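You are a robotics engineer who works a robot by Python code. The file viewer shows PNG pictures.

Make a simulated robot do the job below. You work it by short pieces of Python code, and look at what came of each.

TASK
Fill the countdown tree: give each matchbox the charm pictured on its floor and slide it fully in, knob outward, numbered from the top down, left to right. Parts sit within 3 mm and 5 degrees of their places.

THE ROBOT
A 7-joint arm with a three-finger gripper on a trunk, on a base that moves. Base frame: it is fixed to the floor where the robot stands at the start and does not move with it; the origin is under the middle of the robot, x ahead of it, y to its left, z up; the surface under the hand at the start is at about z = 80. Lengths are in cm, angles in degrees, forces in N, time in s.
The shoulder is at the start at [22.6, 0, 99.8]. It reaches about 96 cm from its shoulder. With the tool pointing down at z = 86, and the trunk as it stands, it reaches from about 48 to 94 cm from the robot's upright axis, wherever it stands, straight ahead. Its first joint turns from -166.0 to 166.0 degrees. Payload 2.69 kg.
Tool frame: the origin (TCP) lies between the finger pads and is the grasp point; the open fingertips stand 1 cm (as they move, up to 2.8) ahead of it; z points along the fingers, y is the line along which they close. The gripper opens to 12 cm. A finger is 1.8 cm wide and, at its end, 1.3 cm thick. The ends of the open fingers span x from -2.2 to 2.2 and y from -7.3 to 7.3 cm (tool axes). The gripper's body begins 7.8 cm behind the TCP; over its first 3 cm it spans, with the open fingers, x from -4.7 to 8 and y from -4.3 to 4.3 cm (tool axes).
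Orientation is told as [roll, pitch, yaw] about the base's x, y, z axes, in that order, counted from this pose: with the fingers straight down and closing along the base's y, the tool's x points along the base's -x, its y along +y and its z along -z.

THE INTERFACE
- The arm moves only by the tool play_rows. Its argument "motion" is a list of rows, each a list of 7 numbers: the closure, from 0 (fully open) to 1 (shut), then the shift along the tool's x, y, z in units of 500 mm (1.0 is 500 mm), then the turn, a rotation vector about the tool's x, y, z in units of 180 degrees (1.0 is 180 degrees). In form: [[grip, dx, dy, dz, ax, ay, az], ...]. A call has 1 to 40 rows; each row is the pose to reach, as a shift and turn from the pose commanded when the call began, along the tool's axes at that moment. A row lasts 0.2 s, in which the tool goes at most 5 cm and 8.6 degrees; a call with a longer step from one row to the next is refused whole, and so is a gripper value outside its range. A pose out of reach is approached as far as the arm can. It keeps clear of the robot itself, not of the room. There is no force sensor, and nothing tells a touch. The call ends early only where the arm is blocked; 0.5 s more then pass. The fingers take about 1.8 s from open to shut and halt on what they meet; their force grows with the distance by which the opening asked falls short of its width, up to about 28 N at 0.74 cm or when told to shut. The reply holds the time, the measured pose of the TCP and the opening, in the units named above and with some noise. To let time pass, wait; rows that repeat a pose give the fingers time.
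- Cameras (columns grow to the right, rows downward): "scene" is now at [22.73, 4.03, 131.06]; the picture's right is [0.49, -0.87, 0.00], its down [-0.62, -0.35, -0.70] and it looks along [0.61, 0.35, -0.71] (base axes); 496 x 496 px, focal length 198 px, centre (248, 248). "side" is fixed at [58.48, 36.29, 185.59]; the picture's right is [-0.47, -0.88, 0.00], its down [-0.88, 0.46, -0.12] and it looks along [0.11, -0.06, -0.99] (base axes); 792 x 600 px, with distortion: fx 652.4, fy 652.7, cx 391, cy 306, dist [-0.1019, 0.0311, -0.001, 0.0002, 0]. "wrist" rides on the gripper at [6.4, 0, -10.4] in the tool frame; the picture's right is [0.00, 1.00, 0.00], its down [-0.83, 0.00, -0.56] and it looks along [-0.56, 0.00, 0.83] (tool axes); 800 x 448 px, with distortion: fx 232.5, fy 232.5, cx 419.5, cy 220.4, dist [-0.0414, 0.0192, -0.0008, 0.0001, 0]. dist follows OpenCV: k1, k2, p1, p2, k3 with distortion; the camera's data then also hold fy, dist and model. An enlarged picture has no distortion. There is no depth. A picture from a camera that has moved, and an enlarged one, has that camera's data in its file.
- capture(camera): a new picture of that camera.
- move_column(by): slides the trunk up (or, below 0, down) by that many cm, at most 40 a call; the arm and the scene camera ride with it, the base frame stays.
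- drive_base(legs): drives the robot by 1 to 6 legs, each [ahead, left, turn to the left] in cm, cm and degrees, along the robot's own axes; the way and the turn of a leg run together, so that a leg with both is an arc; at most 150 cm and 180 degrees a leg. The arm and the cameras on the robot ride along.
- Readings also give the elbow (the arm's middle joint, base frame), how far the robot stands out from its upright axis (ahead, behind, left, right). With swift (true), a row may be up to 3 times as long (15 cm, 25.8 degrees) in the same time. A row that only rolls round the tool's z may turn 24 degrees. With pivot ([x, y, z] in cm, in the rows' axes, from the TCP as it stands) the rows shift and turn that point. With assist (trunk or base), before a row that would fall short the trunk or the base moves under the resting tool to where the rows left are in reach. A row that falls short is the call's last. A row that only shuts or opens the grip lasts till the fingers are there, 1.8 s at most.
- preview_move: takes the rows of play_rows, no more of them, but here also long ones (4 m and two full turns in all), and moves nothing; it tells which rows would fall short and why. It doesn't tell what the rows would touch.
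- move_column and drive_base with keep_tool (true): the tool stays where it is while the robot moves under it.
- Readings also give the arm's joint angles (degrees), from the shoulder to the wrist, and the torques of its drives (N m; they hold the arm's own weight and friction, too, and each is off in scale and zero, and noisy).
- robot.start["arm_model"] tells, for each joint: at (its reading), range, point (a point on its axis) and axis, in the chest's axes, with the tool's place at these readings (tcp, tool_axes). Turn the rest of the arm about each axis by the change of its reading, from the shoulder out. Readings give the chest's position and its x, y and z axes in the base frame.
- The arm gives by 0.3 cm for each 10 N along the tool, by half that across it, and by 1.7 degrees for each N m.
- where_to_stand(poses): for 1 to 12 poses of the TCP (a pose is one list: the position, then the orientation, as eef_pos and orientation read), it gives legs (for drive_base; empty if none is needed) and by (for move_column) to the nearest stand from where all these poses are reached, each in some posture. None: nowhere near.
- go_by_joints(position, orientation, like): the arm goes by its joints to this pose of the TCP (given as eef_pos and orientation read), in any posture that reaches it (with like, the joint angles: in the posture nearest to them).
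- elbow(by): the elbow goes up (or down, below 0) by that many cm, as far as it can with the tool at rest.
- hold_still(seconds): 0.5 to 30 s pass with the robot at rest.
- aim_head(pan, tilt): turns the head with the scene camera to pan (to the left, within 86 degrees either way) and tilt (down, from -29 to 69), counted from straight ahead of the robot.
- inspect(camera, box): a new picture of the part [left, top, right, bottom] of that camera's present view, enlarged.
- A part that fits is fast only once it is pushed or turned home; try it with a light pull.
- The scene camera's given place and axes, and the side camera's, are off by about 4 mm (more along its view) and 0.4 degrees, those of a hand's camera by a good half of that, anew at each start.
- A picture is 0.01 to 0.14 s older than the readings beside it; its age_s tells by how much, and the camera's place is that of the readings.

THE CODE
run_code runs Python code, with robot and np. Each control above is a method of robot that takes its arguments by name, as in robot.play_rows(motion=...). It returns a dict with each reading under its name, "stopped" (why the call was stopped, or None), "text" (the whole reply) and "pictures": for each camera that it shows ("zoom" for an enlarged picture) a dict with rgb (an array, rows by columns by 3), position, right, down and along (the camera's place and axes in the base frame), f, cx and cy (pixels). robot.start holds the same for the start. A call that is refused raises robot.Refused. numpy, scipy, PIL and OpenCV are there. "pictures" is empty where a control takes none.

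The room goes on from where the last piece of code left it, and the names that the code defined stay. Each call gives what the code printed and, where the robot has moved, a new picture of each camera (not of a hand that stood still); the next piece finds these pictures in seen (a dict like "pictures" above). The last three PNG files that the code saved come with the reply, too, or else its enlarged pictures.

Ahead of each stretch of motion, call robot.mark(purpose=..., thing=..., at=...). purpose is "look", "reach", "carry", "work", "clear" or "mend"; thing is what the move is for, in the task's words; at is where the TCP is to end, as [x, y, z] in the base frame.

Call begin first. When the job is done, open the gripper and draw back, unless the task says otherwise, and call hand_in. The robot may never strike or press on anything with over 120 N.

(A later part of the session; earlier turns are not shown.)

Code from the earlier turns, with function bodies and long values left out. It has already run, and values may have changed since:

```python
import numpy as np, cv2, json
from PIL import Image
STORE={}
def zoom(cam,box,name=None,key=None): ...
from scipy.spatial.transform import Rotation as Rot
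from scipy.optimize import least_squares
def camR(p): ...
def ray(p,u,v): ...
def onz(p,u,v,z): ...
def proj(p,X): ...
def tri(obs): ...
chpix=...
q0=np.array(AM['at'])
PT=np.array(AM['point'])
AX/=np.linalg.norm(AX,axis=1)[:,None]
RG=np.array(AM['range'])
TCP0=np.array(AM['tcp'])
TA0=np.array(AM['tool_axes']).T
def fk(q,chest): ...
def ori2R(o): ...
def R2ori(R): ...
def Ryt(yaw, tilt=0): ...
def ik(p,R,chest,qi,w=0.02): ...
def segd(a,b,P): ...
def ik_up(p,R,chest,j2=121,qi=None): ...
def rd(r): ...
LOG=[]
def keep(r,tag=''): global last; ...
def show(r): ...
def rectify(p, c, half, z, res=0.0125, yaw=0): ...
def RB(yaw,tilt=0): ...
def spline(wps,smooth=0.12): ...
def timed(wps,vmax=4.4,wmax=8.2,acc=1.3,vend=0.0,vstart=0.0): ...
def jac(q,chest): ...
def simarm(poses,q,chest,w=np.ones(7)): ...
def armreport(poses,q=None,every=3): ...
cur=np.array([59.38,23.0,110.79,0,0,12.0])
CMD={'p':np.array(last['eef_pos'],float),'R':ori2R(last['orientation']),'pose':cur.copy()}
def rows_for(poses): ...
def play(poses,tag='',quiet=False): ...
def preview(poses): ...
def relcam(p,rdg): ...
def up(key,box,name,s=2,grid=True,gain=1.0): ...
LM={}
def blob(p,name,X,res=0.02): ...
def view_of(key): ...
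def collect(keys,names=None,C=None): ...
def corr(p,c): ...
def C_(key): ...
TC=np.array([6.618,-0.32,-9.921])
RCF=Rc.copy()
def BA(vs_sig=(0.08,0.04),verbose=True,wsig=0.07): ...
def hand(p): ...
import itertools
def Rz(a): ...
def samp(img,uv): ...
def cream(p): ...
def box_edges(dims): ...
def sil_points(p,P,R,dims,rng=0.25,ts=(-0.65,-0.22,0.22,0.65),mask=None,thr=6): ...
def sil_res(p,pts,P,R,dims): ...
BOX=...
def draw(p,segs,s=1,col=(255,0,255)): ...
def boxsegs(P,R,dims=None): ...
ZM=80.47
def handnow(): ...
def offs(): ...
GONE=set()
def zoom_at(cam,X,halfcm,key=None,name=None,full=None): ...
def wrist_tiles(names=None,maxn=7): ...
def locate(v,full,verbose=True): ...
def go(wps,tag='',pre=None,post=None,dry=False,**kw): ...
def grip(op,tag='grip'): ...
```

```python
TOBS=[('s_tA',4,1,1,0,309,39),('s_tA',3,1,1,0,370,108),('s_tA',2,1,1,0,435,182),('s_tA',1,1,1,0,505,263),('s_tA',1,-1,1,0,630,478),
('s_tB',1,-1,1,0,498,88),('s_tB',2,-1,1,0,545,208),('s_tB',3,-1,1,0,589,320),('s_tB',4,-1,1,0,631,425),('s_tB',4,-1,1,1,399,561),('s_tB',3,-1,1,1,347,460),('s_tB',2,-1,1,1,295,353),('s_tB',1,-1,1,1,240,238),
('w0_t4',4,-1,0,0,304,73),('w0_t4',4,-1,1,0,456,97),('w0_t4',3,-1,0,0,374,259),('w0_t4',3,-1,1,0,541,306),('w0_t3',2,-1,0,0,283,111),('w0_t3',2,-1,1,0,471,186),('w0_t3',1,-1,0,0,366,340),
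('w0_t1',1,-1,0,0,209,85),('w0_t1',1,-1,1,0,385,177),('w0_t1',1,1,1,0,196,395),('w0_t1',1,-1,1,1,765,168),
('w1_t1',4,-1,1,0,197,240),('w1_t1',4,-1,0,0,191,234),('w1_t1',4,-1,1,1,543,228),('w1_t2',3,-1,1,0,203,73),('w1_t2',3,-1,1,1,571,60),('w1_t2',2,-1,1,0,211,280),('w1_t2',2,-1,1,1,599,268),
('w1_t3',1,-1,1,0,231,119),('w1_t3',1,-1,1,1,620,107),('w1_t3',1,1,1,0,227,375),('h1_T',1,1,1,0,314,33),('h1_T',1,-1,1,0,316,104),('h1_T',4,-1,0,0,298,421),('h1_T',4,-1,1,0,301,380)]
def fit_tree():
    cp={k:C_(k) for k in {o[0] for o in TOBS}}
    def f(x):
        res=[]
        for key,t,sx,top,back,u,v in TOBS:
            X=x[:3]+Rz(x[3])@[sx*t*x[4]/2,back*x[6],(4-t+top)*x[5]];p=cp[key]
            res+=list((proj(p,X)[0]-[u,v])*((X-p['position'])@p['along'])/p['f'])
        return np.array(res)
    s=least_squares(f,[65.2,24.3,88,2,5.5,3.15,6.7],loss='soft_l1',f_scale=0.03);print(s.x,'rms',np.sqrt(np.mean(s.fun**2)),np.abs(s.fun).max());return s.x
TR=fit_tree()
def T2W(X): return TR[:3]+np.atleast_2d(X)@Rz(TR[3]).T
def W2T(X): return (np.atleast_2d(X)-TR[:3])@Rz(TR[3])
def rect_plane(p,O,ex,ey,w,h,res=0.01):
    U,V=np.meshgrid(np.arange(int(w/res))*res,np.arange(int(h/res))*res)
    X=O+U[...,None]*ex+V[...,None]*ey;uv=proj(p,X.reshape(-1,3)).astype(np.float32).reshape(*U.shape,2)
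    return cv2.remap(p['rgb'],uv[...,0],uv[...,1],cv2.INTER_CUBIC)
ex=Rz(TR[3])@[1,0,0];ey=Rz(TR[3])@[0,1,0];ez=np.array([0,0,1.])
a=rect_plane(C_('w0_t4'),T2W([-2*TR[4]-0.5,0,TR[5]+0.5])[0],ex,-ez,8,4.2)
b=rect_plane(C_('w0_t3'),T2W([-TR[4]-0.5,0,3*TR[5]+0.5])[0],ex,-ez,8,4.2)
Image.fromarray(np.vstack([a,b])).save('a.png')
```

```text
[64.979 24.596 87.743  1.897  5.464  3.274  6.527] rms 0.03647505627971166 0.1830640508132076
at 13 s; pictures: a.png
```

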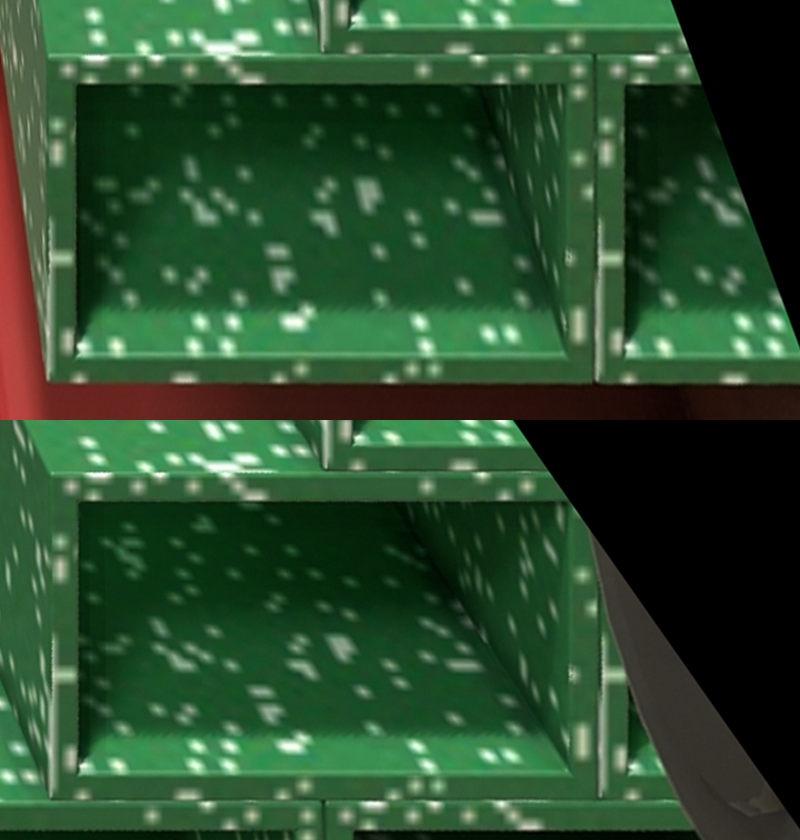

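```python
MOVES=[]
_play=play
def play(poses,tag='',quiet=False):
    q_a=np.array(last['joint angles']);p_a=CMD['pose'].copy()
    r=_play(poses,tag,quiet);MOVES.append((tag,p_a,np.array(poses),q_a,np.array(r['joint angles']),np.array(r['chest position'])));return r
def kd(k): a=np.radians(BOX[k][2]);return np.array([np.cos(a),np.sin(a),0])
def bc(k): return np.r_[BOX[k][:2],ZM]
GONE.add('yt')
OFF=np.array([0.12,0.2,0.17])
d=bc(10)-1.25*kd(10);ZD=86.2
robot.mark(purpose='carry',thing='yellow triangle charm to matchbox 10',at=[float(d[0]),float(d[1]),ZD])
g=CMD['pose'][5];y10=BOX[10][2]
wp=[[80.4,52.0,87.0,-69,0,g],[76,51.3,91,-57,0,g],[58,48.4,90,-8,0,g],[d[0]+0.3,d[1],88,y10-0.5,0,g],[d[0],d[1],ZD,y10,0,g]]
ps=go(wp,dry=True);Q=armreport(ps);print(preview(ps))
r=play(ps,'carry yt')
v,full=wrist_tiles(maxn=4);Pf,Rf=locate(v,full)
zoom('wrist',[320,90,520,260],'a.png');
zoom_at('scene',[d+[0,0,3]],3,name='b.png');
```

```text
0 [ 80.5  51.8  84.2 -69.5   0.    1.4] [   9.  109. -108.   73.  -66.   79.  -52.] elbow [ 59.  23. 113.] clr 6.4
3 [ 76.2  51.1  90.8 -57.8   0.    1.4] [  14.  115. -102.   82.  -63.   82.  -59.] elbow [ 57.  20. 118.] clr 11.2
6 [ 67.3  49.7  90.6 -33.5   0.    1.4] [ 23. 117. -95. 103. -64.  80. -70.] elbow [ 56.  16. 119.] clr 11.7
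9 [58.3 48.3 89.9 -9.1  0.   1.4] [ 29. 117. -89. 120. -66.  78. -82.] elbow [ 54.  13. 119.] clr 12.9
12 [52.2 47.4 86.7  6.2  0.   1.4] [ 29. 115. -88. 131. -70.  75. -87.] elbow [ 55.  12. 118.] clr 13.0
13 [52.1 47.4 86.   6.3  0.   1.4] [ 29. 115. -89. 132. -71.  75. -86.] elbow [ 55.  12. 118.] clr 12.6
every row is in reach
{'stopped': None, 'clock': 16.0, 'eef_pos': [52.06, 47.31, 86.24], 'orientation': [0.1, 0.0, 6.2], 'opening': 1.92, 'joint angles': [28.6, 103.5, -84.2, 131.8, -76.1, 85.1, -82.9], 'elbow': [56.96, 11.28, 112.02], 'chest position': [14.71, 25.19, 103.16]}
carry yt rows 14 err [-0.057 -0.042  0.21 ] [ 0.099  0.011 -0.075] open 1.92
w5 ['bc', 'bt'] rms 0.52 
  hand [52.093 47.331 86.175] [-0.123  0.328  6.195] vs given [0.054 0.025 0.039] vs cmd [-0.024 -0.022  0.145] [-0.158  0.312 -0.08 ]
at 16 s; pictures: scene, wrist, side, a.png, b.png
```

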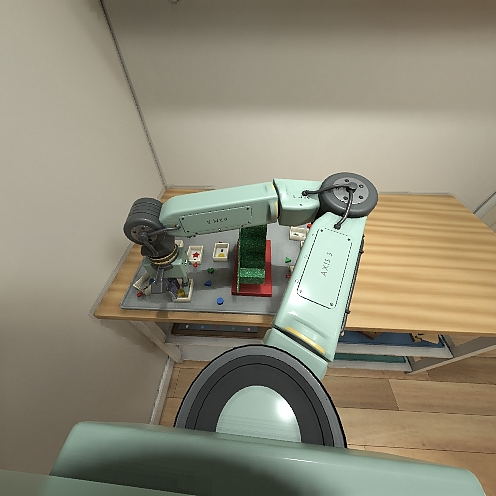

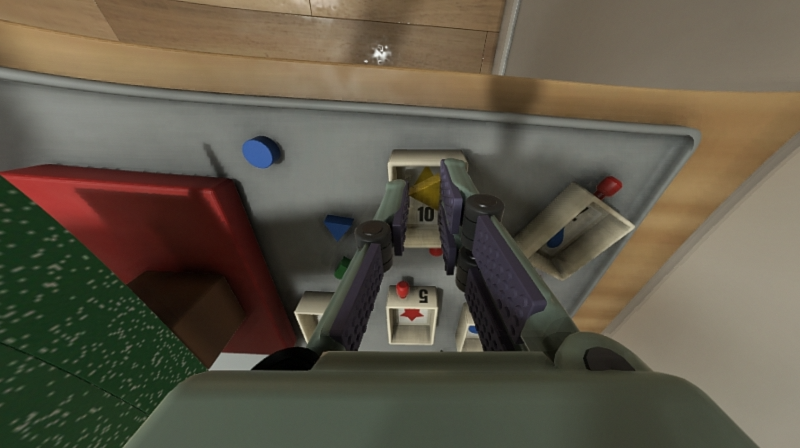

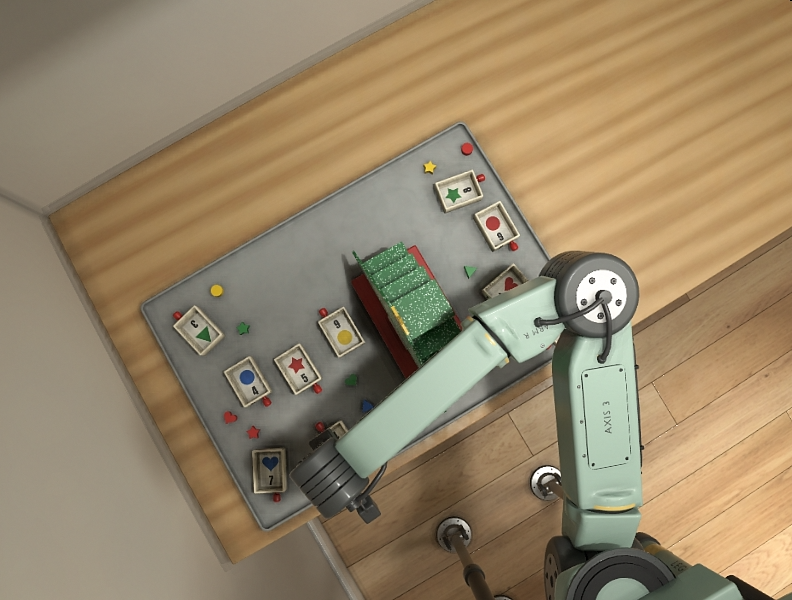

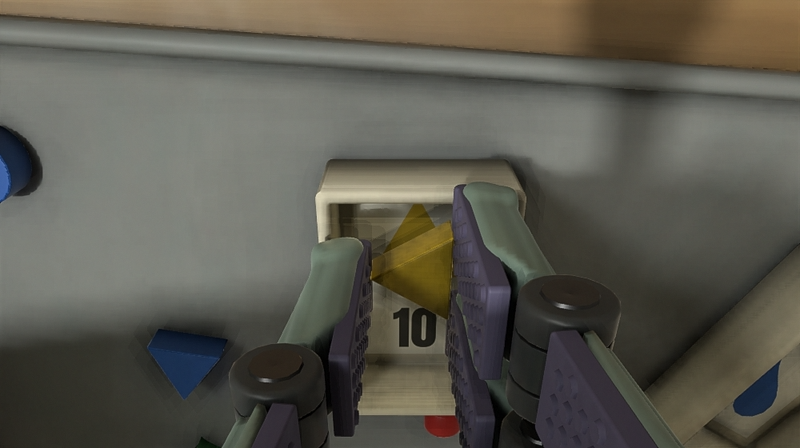

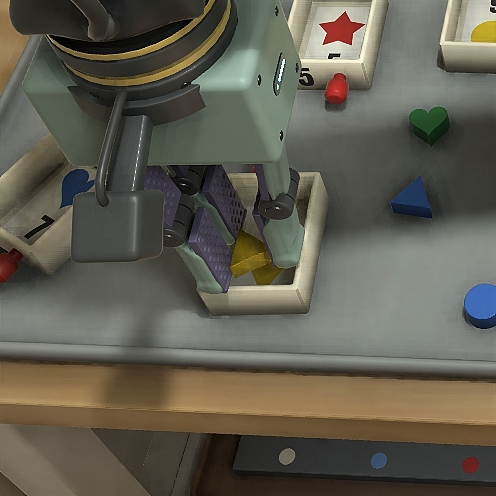

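```python
def tz(op): return 2.815-6.6+np.sqrt(6.6**2-((op-2.8)/2)**2)
def tip2tcp(T,yaw,tilt,op): return np.array(T,float)-tz(op)*RB(yaw,tilt)[:,2]
BL,BW,BH=6.55,4.75,2.58
def grasp_pose(k,tilt,s0=0.95,h0=1.0):
    T=bc(k)+(BL/2-s0)*kd(k)+[0,0,h0];return tip2tcp(T,BOX[k][2],tilt,BW)
print(RB(y10,12))
robot.mark(purpose='clear',thing='yellow triangle charm',at=[float(x) for x in CMD['p']])
r=grip(5.9,'release')
OFF=np.array([0.0,-0.02,0.15])
G=grasp_pose(10,12);print(G)
robot.mark(purpose='reach',thing='matchbox 10',at=[float(x) for x in G])
wp=[[G[0]-0.8,G[1]-0.1,G[2]+1.5,y10,9,5.9],[*G,y10,12,5.9]]
r=go(wp,'to box10',acc=0.9)
v,full=wrist_tiles(maxn=4);Pf,Rf=locate(v,full)
zoom('wrist',[310,70,530,260],'a.png','w6_box');
zoom_at('scene',[bc(10)+[0,0,2]],3.5,name='b.png',key='h6_box');
```

```text
[[-0.972 -0.109 -0.207]
 [-0.107  0.994 -0.023]
 [ 0.208  0.    -0.978]]
{'stopped': None, 'clock': 16.9, 'eef_pos': [52.06, 47.31, 86.24], 'orientation': [0.2, 0.0, 6.1], 'opening': 5.88, 'joint angles': [28.7, 103.5, -84.2, 131.8, -76.1, 85.1, -82.9], 'elbow': [56.96, 11.28, 112.02], 'chest position': [14.7, 25.19, 103.16]}
release rows 1 err [-0.057 -0.042  0.21 ] [ 0.199  0.022 -0.175] open 5.88
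[56.358 48.005 84.153]
{'stopped': None, 'clock': 18.6, 'eef_pos': [56.53, 48.05, 83.95], 'orientation': [0.0, 11.8, 6.4], 'opening': 5.88, 'joint angles': [26.2, 98.0, -88.8, 116.7, -70.5, 88.8, -96.2], 'elbow': [58.12, 12.66, 108.13], 'chest position': [14.69, 25.18, 103.16]}
to box10 rows 6 err [ 0.172  0.025 -0.053] [ 0.022 -0.199  0.125] open 5.88
w6 ['n10', 'bt', 'bc', 'n7'] rms 0.81 
  hand [56.625 48.095 84.052] [-0.194 12.228  6.309] vs given [ 0.057  0.025 -0.048] vs cmd [0.267 0.07  0.05 ] [-0.214  0.206  0.075]
at 19 s; pictures: scene, wrist, side, a.png, b.png
```

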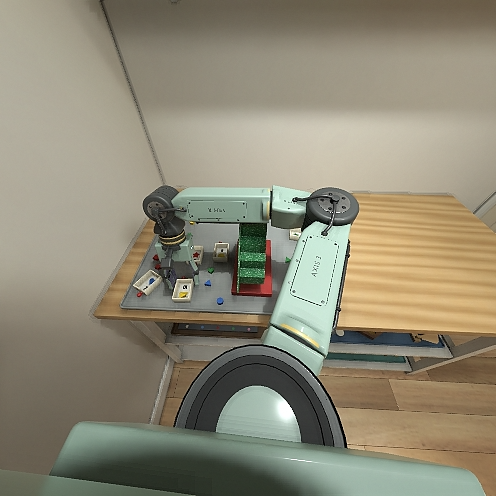

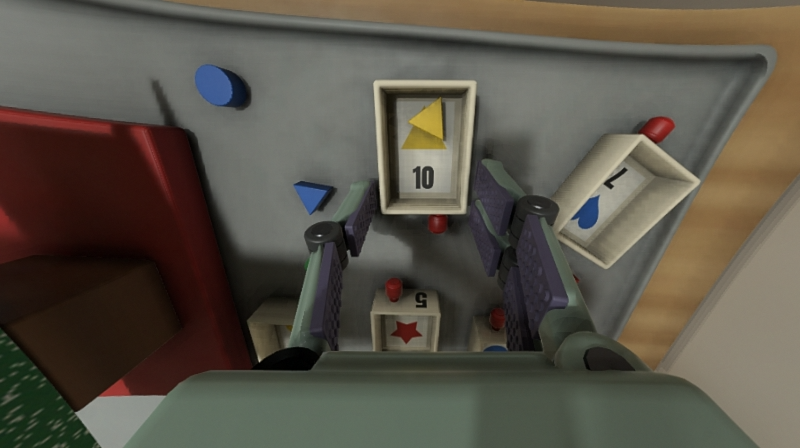

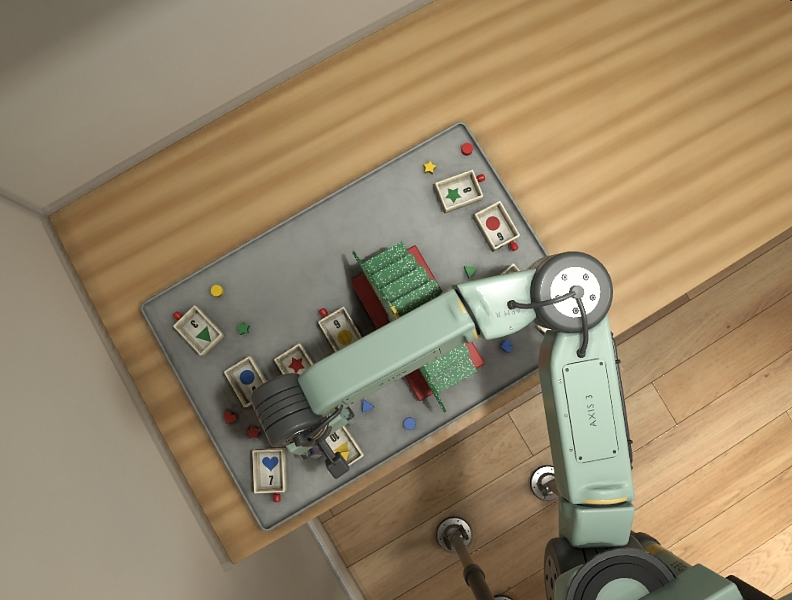

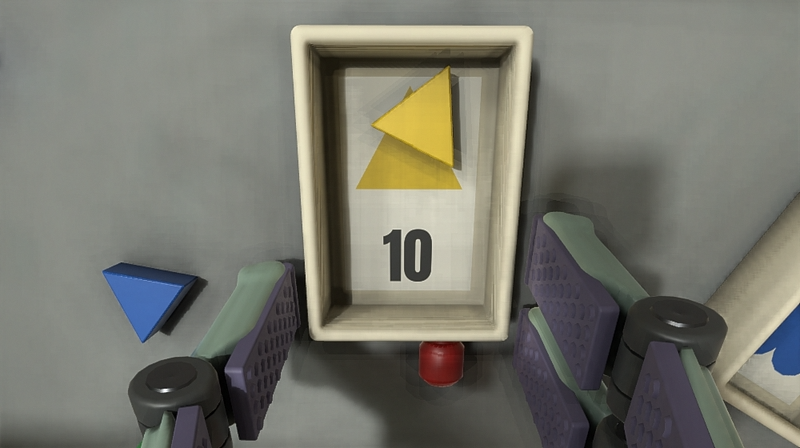

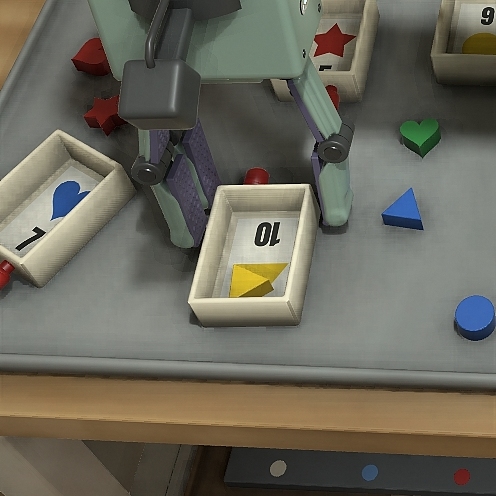

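```python
zoom_at('scene',[[63,31,103]],7,name='a.png');
zoom('side',[350,280,520,420],'b.png');
q=np.array(last['joint angles']);chest=np.array(last['chest position']);P,Q,pts=fk(q,chest);print(P,pts[3:6])
star=np.array([[62.9,31.3,102.4],[63.7,31.3,104.9],[65,31.3,103.8],[66.3,31.4,104.9],[62.3,24.5,100.85],[62.1,31.3,100.85]])
for s_ in star:
    a,b=pts[4],pts[5];d=(b-a)/np.linalg.norm(b-a);e=s_-a-((s_-a)@d)*d;print(s_,e,np.linalg.norm(e))
# earlier two moves
m1=timed([cur,[70,38,110,-33,0,6],[79.5,50.5,102,-64,0,3.2],[81.3,52.5,95,-67.6,0,2.8]])
m2=timed([[81.3,52.5,95,-67.6,0,2.8],[80.49,51.8,87.42,-69.5,0,2.8],[80.49,51.8,83.6,-69.5,0,2.8]],vmax=3.0,acc=0.9)
MOVES=[('m1',cur,m1,np.array([66.1,112.3,-53.6,110.7,-53.7,112.3,-120.6]),np.array([6.8,109.4,-95.1,63.3,-70.5,94.0,-55.9]),np.array([14.63,25.14,103.1])),
('m2',np.array([81.3,52.5,95,-67.6,0,2.8]),m2,np.array([2.7,121.5,-117.5,63.2,-49.6,83.0,-62.3]),np.array([8.6,108.1,-108.7,72.7,-66.9,78.4,-52.0]),np.array([14.62,25.14,103.0]))]+MOVES
def fkj(q,chest):
    R=np.eye(3);t=np.zeros(3);pts=[];axs=[]
    for i in range(7):
        pts.append(R@PT[i]+t+chest);axs.append(R@AX[i])
        Ri=cv2.Rodrigues(AX[i]*np.radians(q[i]-q0[i]))[0]
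        t=t+R@(PT[i]-Ri@PT[i]);R=R@Ri
    P=R@TCP0+t+chest;pts=np.array(pts);axs=np.array(axs)
    J=np.vstack([np.cross(axs,P-pts).T*np.pi/180,axs.T])
    return J,P,R@TA0,pts,axs
def simarm2(poses,q,chest,pull):
    out=[];q=np.array(q,float)
    for p in poses:
        R=RB(p[3],p[4]);qa=q.copy()
        for it in range(3):
            J,P,Q,_,_=fkj(q,chest);e=np.r_[p[:3]-P,np.degrees(cv2.Rodrigues(R@Q.T)[0].ravel())]
            Ji=np.linalg.pinv(J);q=q+Ji@e
            if it==0: q=q+(np.eye(7)-Ji@J)@pull(q)
        out.append(q.copy())
    return np.array(out)
mid=RG.mean(1);hr=(RG[:,1]-RG[:,0])/2
real=[m for m in MOVES if len(m[2])>1]
for nm,pf in dict(start=lambda a:(lambda q:a*(q0-q)),mid=lambda a:(lambda q:a*(mid-q)),midn=lambda a:(lambda q:a*(mid-q)*(130/hr)**2),lim3=lambda a:(lambda q:a*100*((mid-q)/hr)**3)).items():
    def f(x): return np.array([simarm2(m[2],m[3],m[5],pf(x[0]))[-1][1]-m[4][1] for m in real])
    s=least_squares(f,[0.02]);print(nm,s.x,s.fun)
```

```text
[56.646 48.064 84.1  ] [[ 58.228  12.611 108.242]
 [ 61.638  24.168 108.213]
 [ 61.462  48.621 107.136]]
[ 62.9  31.3 102.4] [ 1.315 -0.232 -5.488] 5.648536125302381
[ 63.7  31.3 104.9] [ 2.114 -0.117 -2.994] 3.666590736423902
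[ 65.   31.3 103.8] [ 3.414 -0.156 -4.092] 5.331463797729351
[ 66.3  31.4 104.9] [ 4.715 -0.098 -2.99 ] 5.583597271999565
[ 62.3   24.5  100.85] [ 0.667 -0.318 -7.334] 7.371399333654296
[ 62.1   31.3  100.85] [ 0.515 -0.306 -7.035] 7.060705741379511
start [0.076] [ 1.172 -1.162  1.081 -1.133]
mid [0.044] [-2.735  1.139  1.379 -1.865]
midn [0.026] [-1.776  2.927  0.325 -2.782]
lim3 [0.059] [-0.649  0.637 -0.091 -1.132]
at 19 s; pictures: a.png, b.png
```

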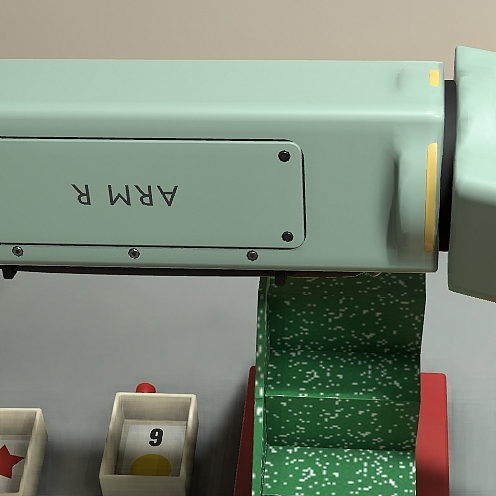

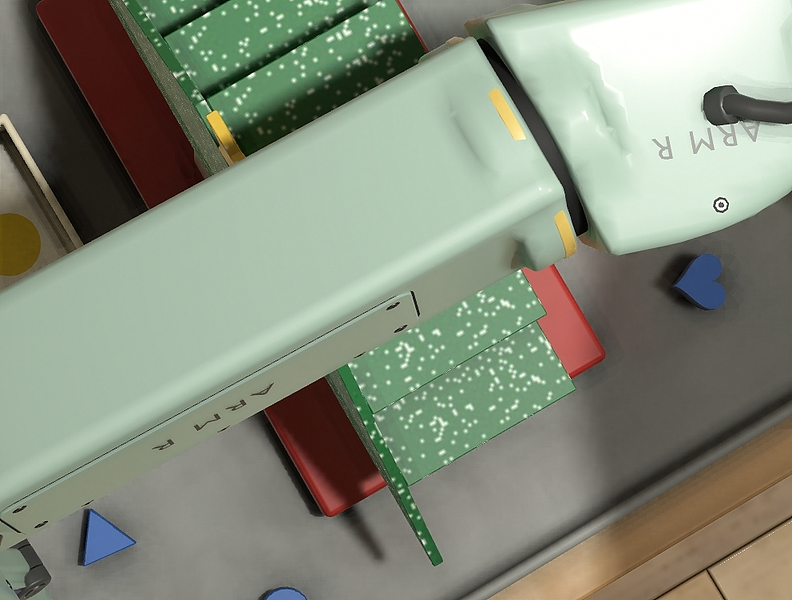

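```python
pA=zoom('side',[372,300,504,400],'a.png','s_tB2');pB=zoom('side',[350,235,482,335],'b.png','s_tA2')
def shift_between(a,b,box):
    x0,y0,x1,y1=box;g=lambda p:cv2.cvtColor(p['rgb'],cv2.COLOR_RGB2GRAY).astype(np.float32)
    A=g(a)[y0:y1,x0:x1];m=25;B=g(b)[max(0,y0-m):y1+m,max(0,x0-m):x1+m]
    R=cv2.matchTemplate(B,A,cv2.TM_CCOEFF_NORMED);R2=cv2.resize(R,None,fx=8,fy=8,interpolation=cv2.INTER_CUBIC);j,i=np.unravel_index(R2.argmax(),R2.shape)
    return np.array([(i+.5)/8-.5-min(m,x0),(j+.5)/8-.5-min(m,y0)]),R.max()
print('tier4 near',shift_between(STORE['s_tB'],pA,(430,420,560,500)))
print('tier4 far',shift_between(STORE['s_tA'],pB,(220,60,330,130)))
print('tier2 far',shift_between(STORE['s_tA'],pB,(330,200,450,280)))
print('tier1 far',shift_between(STORE['s_tA'],pB,(420,280,520,340)))
print('star',shift_between(STORE['s_tA'],pB,(235,415,290,470)))
print('green tri',shift_between(STORE['s_tA'],pB,(670,175,765,270)))
print(LOG[-1][1]['joint torques'])
```

```text
tier4 near (array([-0.062, -0.062]), np.float32(0.9909129))
tier4 far (array([-0.062,  0.062]), np.float32(0.9974014))
tier2 far (array([-0.062,  0.062]), np.float32(0.9972274))
tier1 far (array([-0.062, -0.312]), np.float32(0.765451))
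star (array([-0.312, -0.312]), np.float32(0.8298243))
green tri (array([0.062, 0.188]), np.float32(0.7131147))
[-1.18, 11.14, 9.93, -1.61, 0.45, -0.01, -0.09]
at 19 s; pictures: a.png, b.png
```

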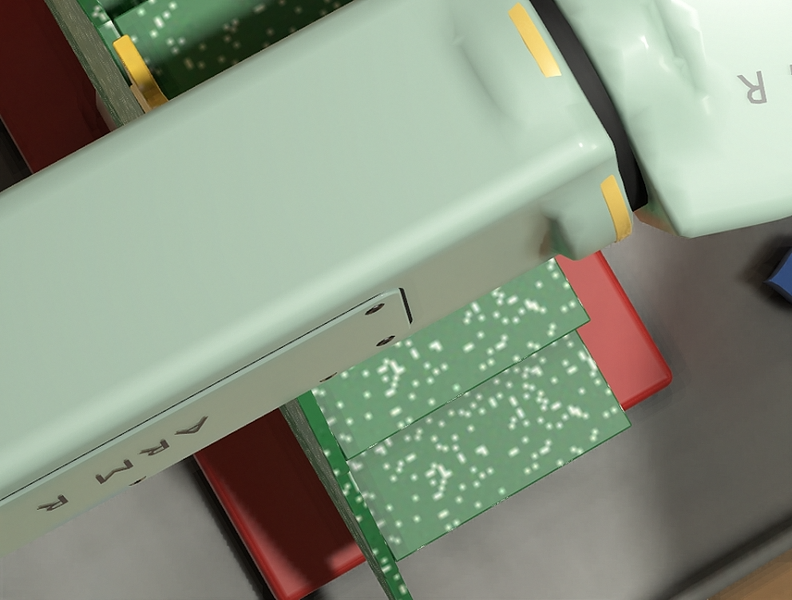

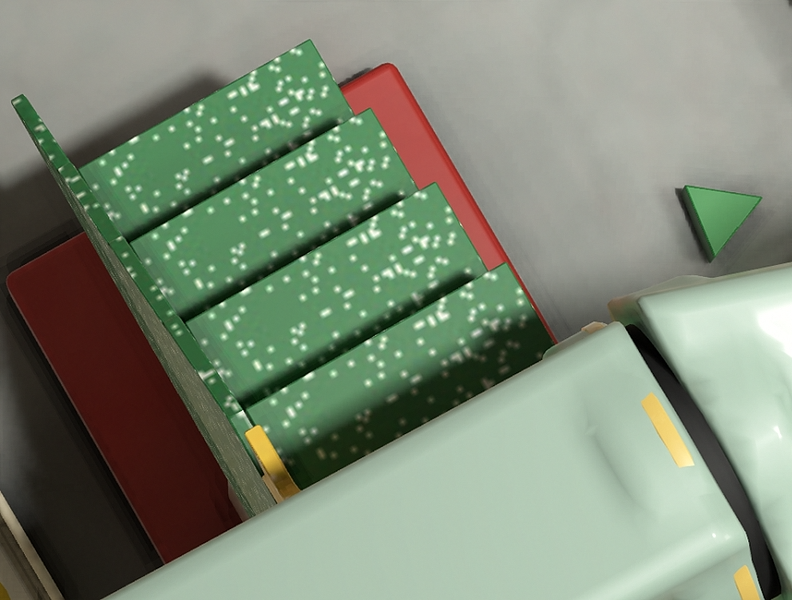

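```python
def pullf(q): return 0.06*100*((mid-q)/hr)**3
def elbow_up(by):
    r=keep(robot.elbow(by=by),'elbow');show(r);return r
r=elbow_up(8)
def fit_box(ps,P,R,dims=None,free6=True,rngs=(0.35,0.15,0.1),prior=(0.3,3.0),masks=None,verbose=True):
    dims=np.array([BL,BW,BH,0.12]) if dims is None else dims
    x=np.zeros(6);pose=lambda x:(P+R@x[:3],R@Rot.from_rotvec(np.radians(x[3:])).as_matrix())
    pr=np.r_[np.broadcast_to(prior[0],3),np.broadcast_to(prior[1],3)]
    for rng in rngs:
        D=[(p,sil_points(p,*pose(x),dims,rng,ts=(-0.8,-0.5,-0.2,0.15,0.5,0.8))) for p in ps]
        f=lambda x:np.concatenate([sil_res(p,pts,*pose(x),dims)/0.02 for p,pts in D]+[x/pr])
        s=least_squares(f,x,loss='cauchy');x=s.x
    if verbose: print('box fit',x,'n',len(s.fun)-6,'med',np.median(np.abs(s.fun[:-6]))*0.02,'sd',np.sqrt(np.diag(np.linalg.inv(s.jac.T@s.jac))))
    return pose(x),D
def tool_cam(p):
    q=dict(p);q['position']=TC.copy();q['right'],q['down'],q['along']=RCF.T;return q
v,full=wrist_tiles(maxn=4);Pf,Rf=locate(v,full)
pz=zoom('wrist',[330,70,530,240],None,v+'_box');pt=tool_cam(pz)
Pb,Rb=Rf.T@(bc(10)-Pf),Rf.T@Rz(BOX[10][2])
(Pb2,Rb2),D=fit_box([pt],Pb,Rb)
im=draw(pt,boxsegs(Pb2,Rb2,[BL,BW,BH]),2)
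for i,uv in D[0][1]: cv2.circle(im,(int(2*uv[0]+.5),int(2*uv[1]+.5)),2,(0,255,255),-1)
Image.fromarray(im[:,400:1200]).save('a.png')
print('tip centre in box frame',Rb2.T@([0,0,tz(BW)]-Pb2),Rb.T@([0,0,tz(BW)]-Pb))
```

```text
{'stopped': None, 'clock': 19.5, 'eef_pos': [56.57, 48.07, 83.91], 'orientation': [-0.1, 11.8, 6.3], 'opening': 5.88, 'joint angles': [25.6, 109.6, -96.3, 116.7, -62.8, 78.0, -100.8], 'elbow': [56.97, 13.5, 114.85], 'chest position': [14.7, 25.18, 103.2]}
w7 ['n10', 'bt', 'bc', 'n7'] rms 0.76 
  hand [56.628 48.082 84.043] [-0.253 12.194  6.293] vs given [ 0.028 -0.011 -0.021] vs cmd [0.27  0.057 0.041] [-0.267  0.166  0.071]
box fit [-0.015  0.009  0.073  0.069  0.706 -0.053] n 19 med 0.0024223911277441723 sd [0.035 0.055 0.026 1.617 1.052 0.25 ]
tip centre in box frame [2.597 0.03  0.852] [2.592 0.035 0.893]
at 20 s; pictures: scene, wrist, side, a.png
```

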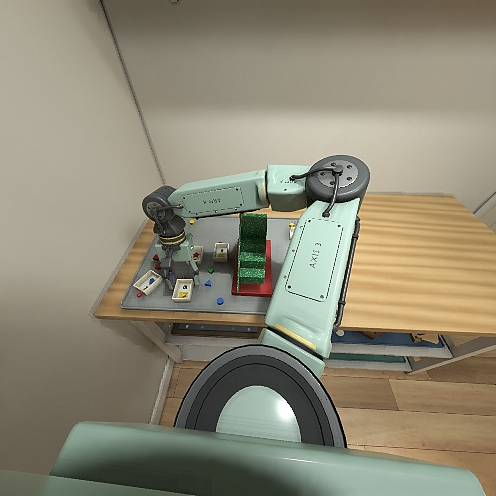

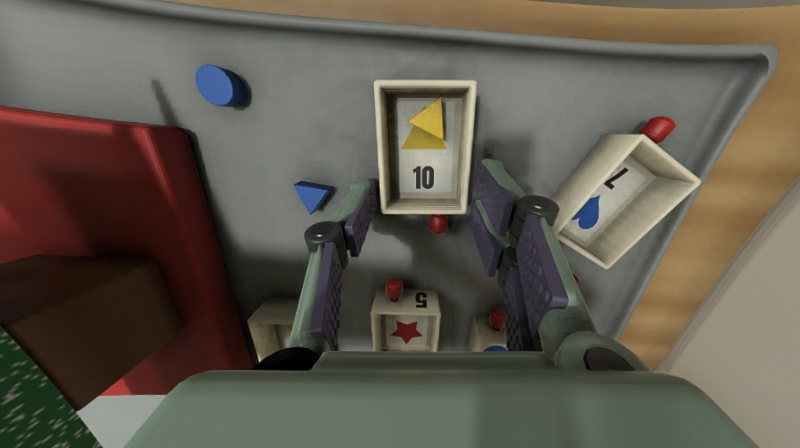

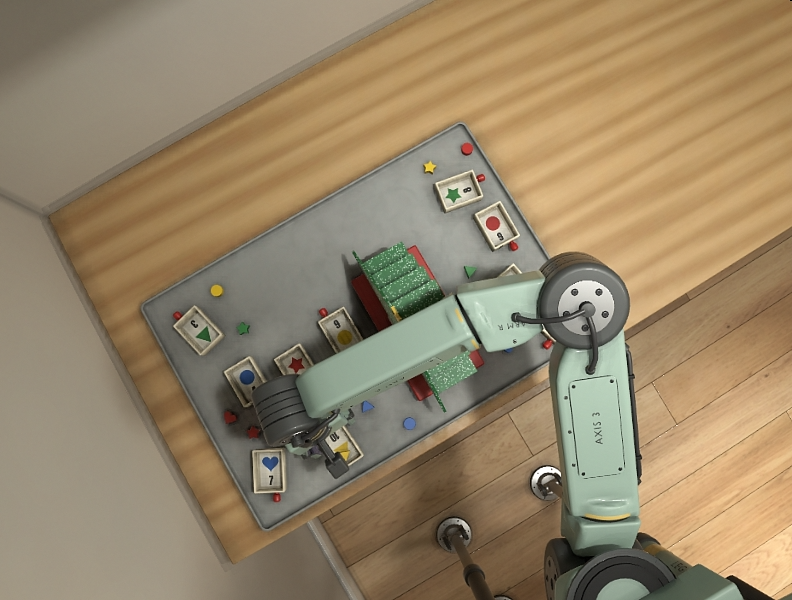

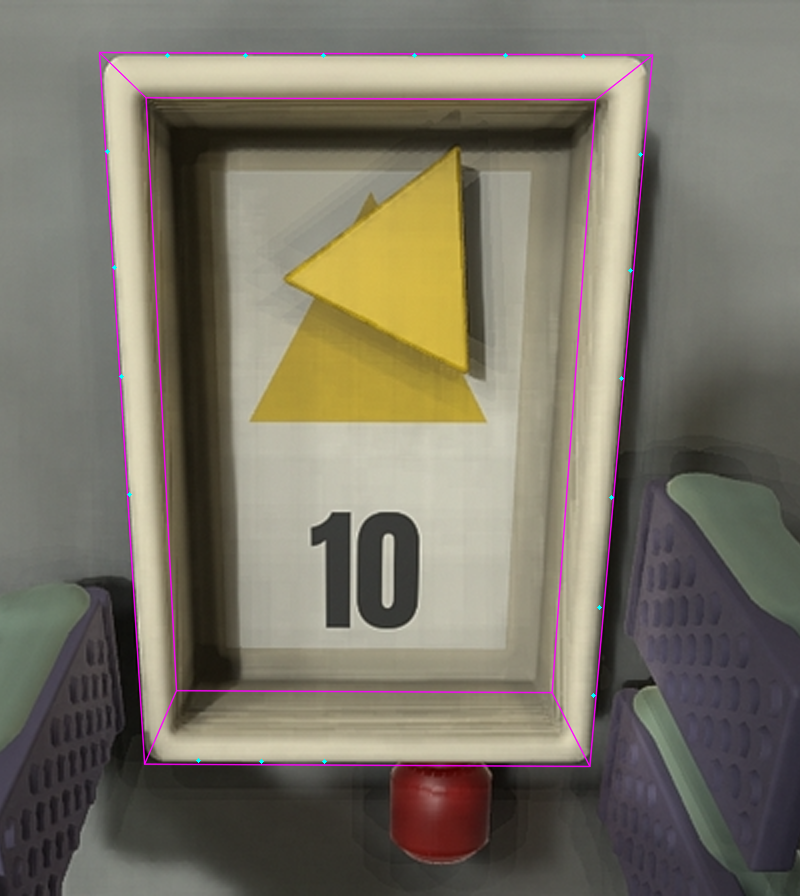

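```python
p=CMD['pose'].copy();p[:3]+=-0.28*kd(10)+[0,0,0.05];p2=p.copy();p2[5]=4.45
r=play([p,p2],'grip box10')
GONE|={'p10','n10'}
v,full=wrist_tiles(maxn=4);Pf,Rf=locate(v,full)
pz=zoom('wrist',[330,70,530,240],None,v+'_box');pt=tool_cam(pz)
Pb,Rb=Rf.T@(bc(10)-Pf),Rf.T@Rz(BOX[10][2])
(Pb2,Rb2),D=fit_box([pt],Pb,Rb)
im=draw(pt,boxsegs(Pb2,Rb2,[BL,BW,BH]),2)
for i,uv in D[0][1]: cv2.circle(im,(int(2*uv[0]+.5),int(2*uv[1]+.5)),2,(0,255,255),-1)
Image.fromarray(im[:,400:1200]).save('a.png')
print('tip centre in box frame',Rb2.T@([0,0,tz(BW)]-Pb2),Rb.T@([0,0,tz(BW)]-Pb))
print(Pb2,Rb2)
zoom_at('scene',[bc(10)+[0,0,2]],3.5,name='b.png',key='h8_box');
```

```text
{'stopped': None, 'clock': 20.7, 'eef_pos': [56.16, 48.01, 84.15], 'orientation': [0.1, 11.8, 6.3], 'opening': 4.8, 'joint angles': [26.0, 108.5, -95.4, 117.4, -63.7, 78.7, -100.0], 'elbow': [57.08, 13.28, 114.85], 'chest position': [14.57, 25.06, 103.31]}
grip box10 rows 2 err [0.08  0.015 0.097] [ 0.119 -0.188  0.005] open 4.8
w8 ['bt', 'bc', 'n7'] rms 0.93 
  hand [56.352 48.    84.103] [-0.146 12.21   6.305] vs given [-0.008  0.109 -0.131] vs cmd [0.272 0.005 0.051] [-0.165  0.193  0.061]
box fit [-0.008 -0.009  0.089  0.269  0.385 -0.033] n 21 med 0.001129859450842971 sd [0.03  0.052 0.025 1.477 0.88  0.18 ]
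tip centre in box frame [2.31  0.003 0.88 ] [ 2.308 -0.012  0.953]
[2.081 0.007 4.077] [[-0.979 -0.     0.205]
 [-0.002  1.    -0.007]
 [-0.205 -0.007 -0.979]]
at 21 s; pictures: scene, wrist, side, a.png, b.png
```

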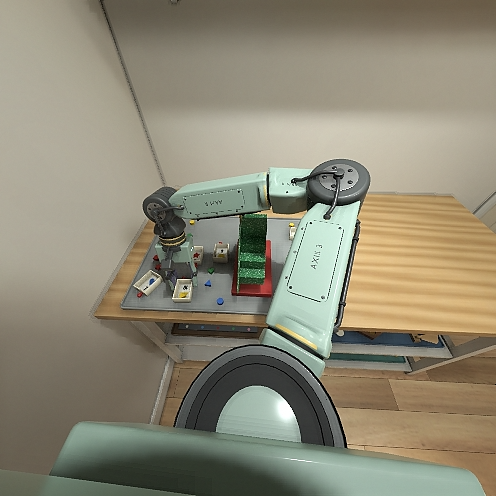

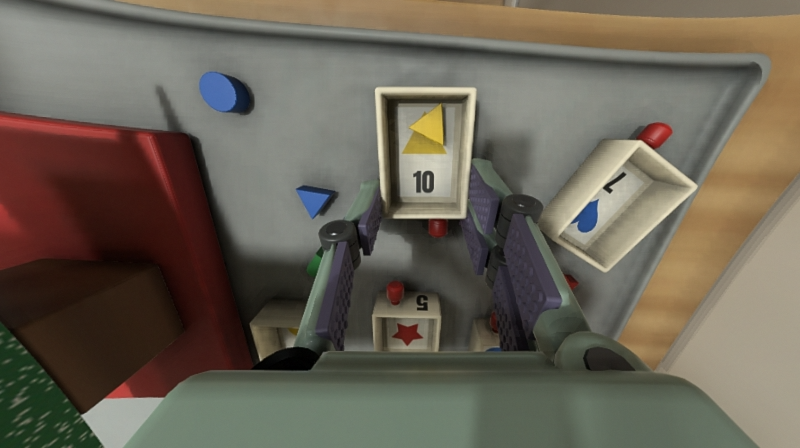

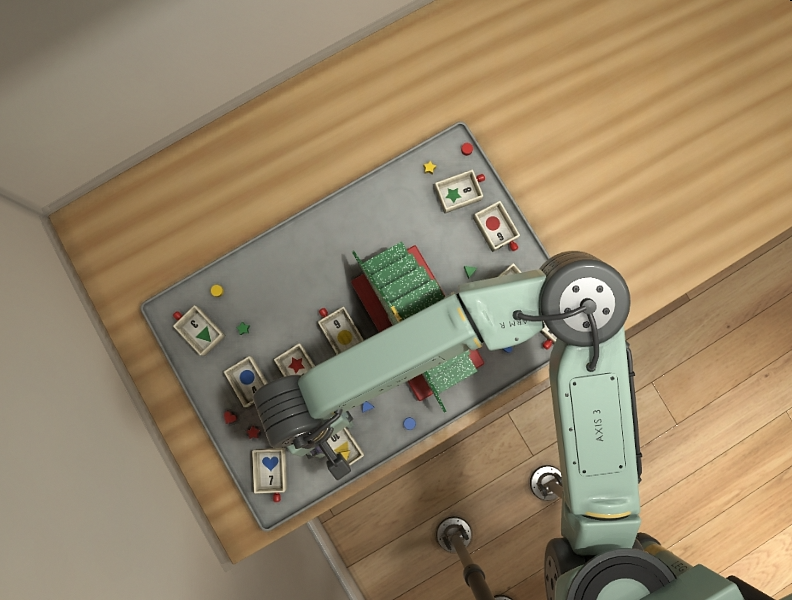

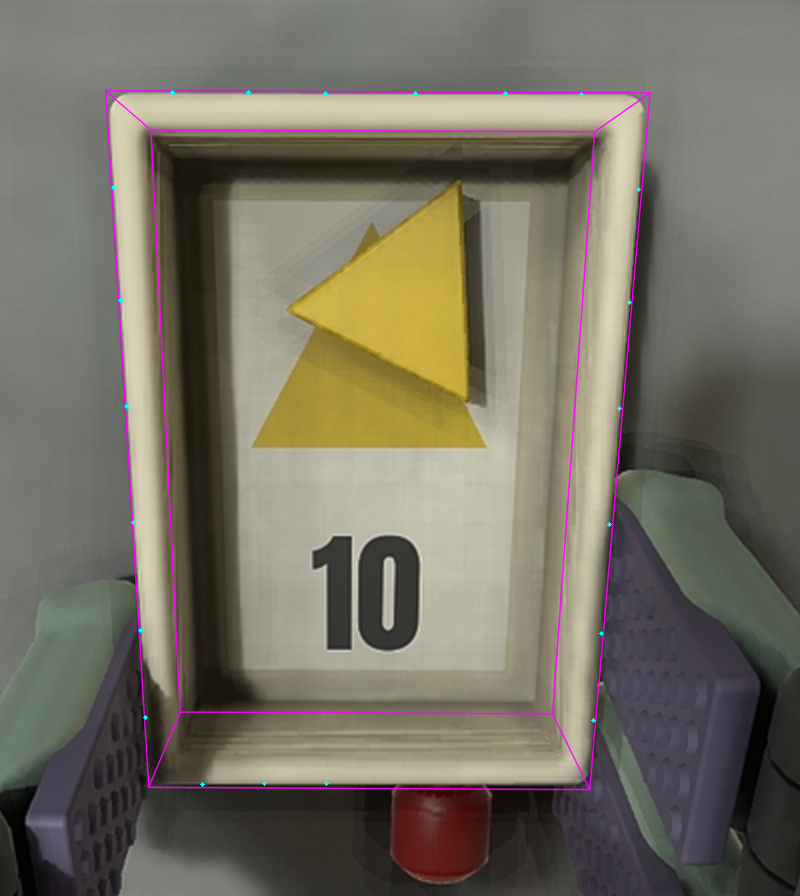

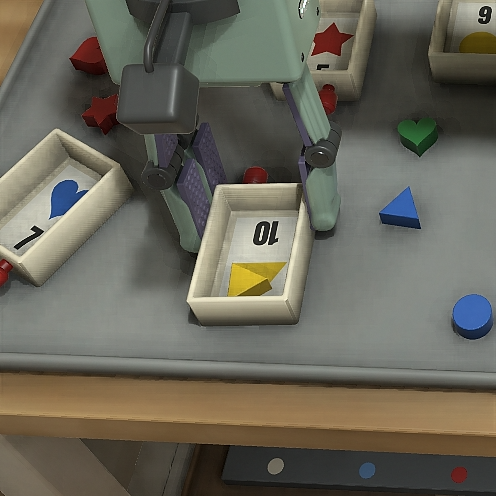

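```python
BW=4.77;BH=2.61
def boxpts(lo,hi,step=0.8):
    lo,hi=np.array(lo,float),np.array(hi,float);ax=[np.linspace(a,b,max(2,int(np.ceil((b-a)/step))+1)) for a,b in zip(lo,hi)]
    P=np.array(list(itertools.product(*ax)));m=(np.isclose(P,lo)|np.isclose(P,hi)).any(1);return P[m]
_body=np.vstack([boxpts([-2.8,-4.3,-13.5],[2.8,4.3,-7.6],1.2),boxpts([-4.8,-2.2,-14],[-2.8,2.2,-9.3],1.2),boxpts([-3.8,-3.8,-20],[3.8,3.8,-13.5],1.5),boxpts([5.3,-1.8,-13.2],[9.4,1.5,-9.1],1.0),boxpts([2.8,-1,-14.5],[6,1,-11.3],1.0)])
def fingerpts(op):
    t=tz(op);h=op/2
    return np.vstack([boxpts([-.9,-h-1.3,t-4.7],[.9,-h,t],0.6),boxpts([-2.2,h,t-4.7],[2.2,h+1.3,t],0.6),boxpts([-.95,-h-1.9,t-6.5],[.95,-h,t-4.2]),boxpts([-2.25,h,t-6.5],[2.25,h+1.9,t-4.2]),boxpts([-.9,-max(h+1.5,3.3),-7.6],[.9,-h,t-6.5]),boxpts([-2.2,h,-7.6],[2.2,max(h+1.5,3.3),t-6.5])])
_boxp=np.vstack([boxpts([-BL/2,-BW/2,0],[BL/2,BW/2,BH],0.6),boxpts([BL/2,0.45,0.65],[BL/2+1.8,1.75,1.95],0.6)])
def sdbox(P,lo,hi):
    lo,hi=np.array(lo),np.array(hi);d=np.abs(P-(lo+hi)/2)-(hi-lo)/2
    return np.linalg.norm(np.maximum(d,0),axis=1)+np.minimum(d.max(1),0)
INTREE=set();ONMAT=set(range(1,10));CHARMS={k for k in chpix if k!='yt'}
def slot_xy(k):
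    t=[1,2,2,3,3,3,4,4,4,4][k-1];i=k-t*(t-1)//2-1
    return (i-(t-1)/2)*TR[4],(4-t)*TR[5]
def d_tree(P):
    Q=W2T(P);w,h=TR[4],TR[5];ds=[]
    for t in range(1,5):
        ds.append(sdbox(Q,[-t*w/2,0,(4-t)*h],[t*w/2,6.55,(5-t)*h]))
        for j in range(3): ds.append(sdbox(Q,[-t*w/2-1.1*(j+1),6.5,(4-t)*h],[t*w/2+1.1*(j+1),7.05,(5-t)*h-j*h/3]))
    ds+=[sdbox(Q,[-2.2,6.5,4*h],[2.2,7.1,4*h+4.2]),sdbox(Q,[-11.1,-2.5,-7.4],[11.1,9.7,-5.1]),sdbox(Q,[-2.5,0,-7],[2.5,7.5,0])]
    for k in INTREE:
        x,z=slot_xy(k);ds.append(sdbox(Q,[x+0.45,-1.85,z+0.95],[x+1.75,0,z+2.25]))
    return np.min(ds,0)
def d_items(P,skip=()):
    ds=[np.full(len(P),99.)]
    for k in ONMAT:
        if k in skip: continue
        Q=(P-bc(k))@Rz(BOX[k][2]);ds+=[sdbox(Q,[-BL/2,-BW/2,0],[BL/2,BW/2,BH]),sdbox(Q,[BL/2,0.45,0.65],[BL/2+1.8,1.75,1.95])]
    for c in CHARMS:
        if c in skip: continue
        a=np.hypot(P[:,0]-LM[c][0],P[:,1]-LM[c][1])-(0.96 if c[1]=='c' else 1.2);b=P[:,2]-81.52
        ds.append(np.hypot(np.maximum(a,0),np.maximum(b,0))+np.minimum(np.maximum(a,b),0))
    return np.min(ds,0)
def armpts(q,chest):
    J,P,Q,pts,axs=fkj(q,chest);out=[]
    def ob(c,ex,ey,lo,hi):
        ex=ex/np.linalg.norm(ex);ey=ey-(ey@ex)*ex;ey/=np.linalg.norm(ey);out.append(c+boxpts(lo,hi,1.3)@np.array([ex,ey,np.cross(ex,ey)]))
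    Lf=np.linalg.norm(pts[5]-pts[4])
    ob(pts[4],axs[4],axs[5],[0,-2.8,-3.2],[Lf,2.8,3.2]);ob(pts[5],axs[4],axs[5],[-3.6,-3.9,-3.6],[3.6,3.9,3.6])
    ob(pts[4],axs[4],axs[3],[-8,-3.8,-3.8],[0,3.8,3.8]);ob(pts[3],axs[4],axs[3],[-4.4,-5.2,-4.4],[4.4,5.2,4.4])
    ob(pts[3],pts[1]-pts[3],axs[3],[0,-4,-4],[25,4,4])
    return np.vstack(out)
def check(poses,held=None,skip=(),every=2,q=None,p0=None):
    chest=np.array([14.66,25.15,103.15]);Q=simarm2(poses,last['joint angles'] if q is None else q,chest,pullf);prev=np.array(CMD['pose'] if p0 is None else p0);rows=[]
    for i,(p,q) in enumerate(zip(poses,Q)):
        dt,di,dm,dw=99,99,99,99
        for pp in((p+prev)/2,p):
            R=RB(pp[3],pp[4]);H=np.vstack([_body,fingerpts(max(pp[5],BW) if held is not None else pp[5])])
            if held is not None: H=np.vstack([H,held[0]+_boxp@held[1].T])
            H=pp[:3]+OFF+H@R.T;dt=min(dt,d_tree(H).min());di=min(di,d_items(H,skip).min());dm=min(dm,H[:,2].min()-ZM);dw=min(dw,71-H[:,1].max())
        A=armpts(q,chest);da=d_tree(A).min();prev=p;rows.append((dt,di,dm,da))
        if i%every==0 or i==len(Q)-1: print(i,np.round(p,1),'q',np.round(q).astype(int),'tree %.1f items %.1f mat %.1f arm %.1f wall %.0f'%(dt,di,dm,da,dw))
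    print('min',np.min(rows,0));return Q
def slot_pose(k,gap,held,dx=0,dz=0):
    # hand pose that holds the box square before slot k, its back face 'gap' cm from the tree's front
    x,z=slot_xy(k);Pb=T2W([x+dx,-gap-BL/2,z+TR[5]/2-BH/2+dz])[0];Rbw=Rz(TR[3]-90)
    Rh=Rbw@held[1].T;return Pb-Rh@held[0],Rh
Rb=Rf.T@Rz(BOX[10][2]);HELD=(np.array([2.075,0.005,4.03]),Rot.from_rotvec(np.radians([0,0,0])).as_matrix()@Rb)
Ph,Rh=slot_pose(10,1.0,HELD);print(Ph,R2ori(Rh))
OFF=np.array([0.15,0.05,0.08]);g=4.45;ys=TR[3]-90
wp=[[56.2,47.9,88,6,12,g],[54.5,43,98.5,-10,12,g],[53.5,31,103,-42,12,g],[58,17,99.5,-72,12,g],[69.5,13.3,93.3,ys+1,12,g],[Ph[0],Ph[1]-1.5,Ph[2],ys,12,g],[*Ph,ys,12,g]]
ps=go(wp,dry=True,acc=1.0,vmax=4.0);Q=check(ps,HELD,every=1);print(preview(ps))
```

```text
[73.414 17.716 91.575] [ -0.146  12.21  -88.072]
0 [56.1 48.  84.6  6.3 12.   4.4] q [ 26 108 -94 117 -64  80 -99] tree 10.2 items 2.1 mat 0.4 arm 2.2 wall 18
1 [56.1 48.  86.   6.2 12.   4.4] q [ 27 108 -92 117 -63  82 -99] tree 10.2 items 2.3 mat 1.4 arm 3.1 wall 18
2 [56.  47.8 88.5  5.8 12.   4.4] q [ 28 109 -88 117 -61  85 -99] tree 10.4 items 3.6 mat 3.4 arm 4.7 wall 18
3 [55.7 46.9 91.9  3.1 12.   4.4] q [ 30 110 -84 117 -57  88 -96] tree 10.8 items 5.9 mat 6.3 arm 7.1 wall 19
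4 [55.  45.3 95.4 -2.6 12.   4.4] q [ 34 112 -78 118 -53  90 -92] tree 9.6 items 8.9 mat 9.7 arm 9.9 wall 21
5 [ 54.3  42.9  98.5 -10.2  12.    4.4] q [ 40 113 -73 119 -50  92 -86] tree 7.8 items 12.0 mat 13.0 arm 12.5 wall 22
6 [ 53.9  40.1 100.3 -18.3  12.    4.4] q [ 46 113 -69 121 -47  93 -81] tree 6.3 items 14.5 mat 15.5 arm 14.2 wall 25
7 [ 53.6  37.1 101.7 -26.5  12.    4.4] q [ 53 113 -65 122 -45  94 -76] tree 5.4 items 16.1 mat 17.1 arm 15.2 wall 28
8 [ 53.4  33.9 102.6 -34.7  12.    4.4] q [ 60 112 -62 124 -44  95 -72] tree 3.7 items 17.2 mat 18.3 arm 16.4 wall 30
9 [ 53.4  30.6 102.9 -42.9  12.    4.4] q [ 67 111 -60 125 -44  96 -68] tree 2.1 items 17.8 mat 18.9 arm 17.3 wall 33
10 [ 53.8  26.8 102.5 -51.   12.    4.4] q [ 73 109 -60 125 -46  97 -66] tree 1.8 items 17.7 mat 18.6 arm 18.0 wall 36
11 [ 54.8  23.  101.7 -58.4  12.    4.4] q [ 78 107 -61 125 -48  98 -66] tree 1.5 items 17.2 mat 17.8 arm 19.2 wall 39
12 [ 56.2  19.4 100.6 -65.7  12.    4.4] q [ 82 105 -63 123 -51  98 -65] tree 1.6 items 14.9 mat 16.7 arm 20.1 wall 43
13 [ 58.4  16.5  99.1 -73.5  12.    4.4] q [ 84 104 -67 120 -55  97 -63] tree 1.4 items 12.6 mat 15.1 arm 20.2 wall 46
14 [ 61.6  14.9  97.2 -79.4  12.    4.4] q [ 82 103 -71 116 -59  95 -61] tree 2.2 items 10.7 mat 13.3 arm 19.2 wall 48
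15 [ 64.9  13.9  95.4 -83.7  12.    4.4] q [ 79 102 -75 111 -62  93 -60] tree 3.7 items 8.9 mat 11.5 arm 18.2 wall 49
16 [ 68.5  13.3  93.6 -86.7  12.    4.4] q [ 75 102 -79 106 -65  92 -60] tree 4.8 items 7.2 mat 9.7 arm 17.1 wall 50
17 [ 71.5  14.   92.2 -87.7  12.    4.4] q [ 71 101 -81 101 -67  91 -59] tree 4.5 items 6.1 mat 8.3 arm 16.2 wall 50
18 [ 73.2  15.7  91.5 -88.1  12.    4.4] q [ 67 100 -82  99 -68  90 -58] tree 3.0 items 5.6 mat 7.6 arm 15.1 wall 48
19 [ 73.3  17.2  91.5 -88.1  12.    4.4] q [ 66 100 -82 100 -68  89 -56] tree 1.5 items 5.6 mat 7.6 arm 14.2 wall 46
20 [ 73.3  17.7  91.5 -88.1  12.    4.4] q [ 65 100 -82 100 -68  89 -55] tree 1.0 items 5.6 mat 7.6 arm 13.9 wall 46
min [1.001 2.094 0.383 2.229]
every row is in reach
at 21 s; pictures: scene, wrist, side
```

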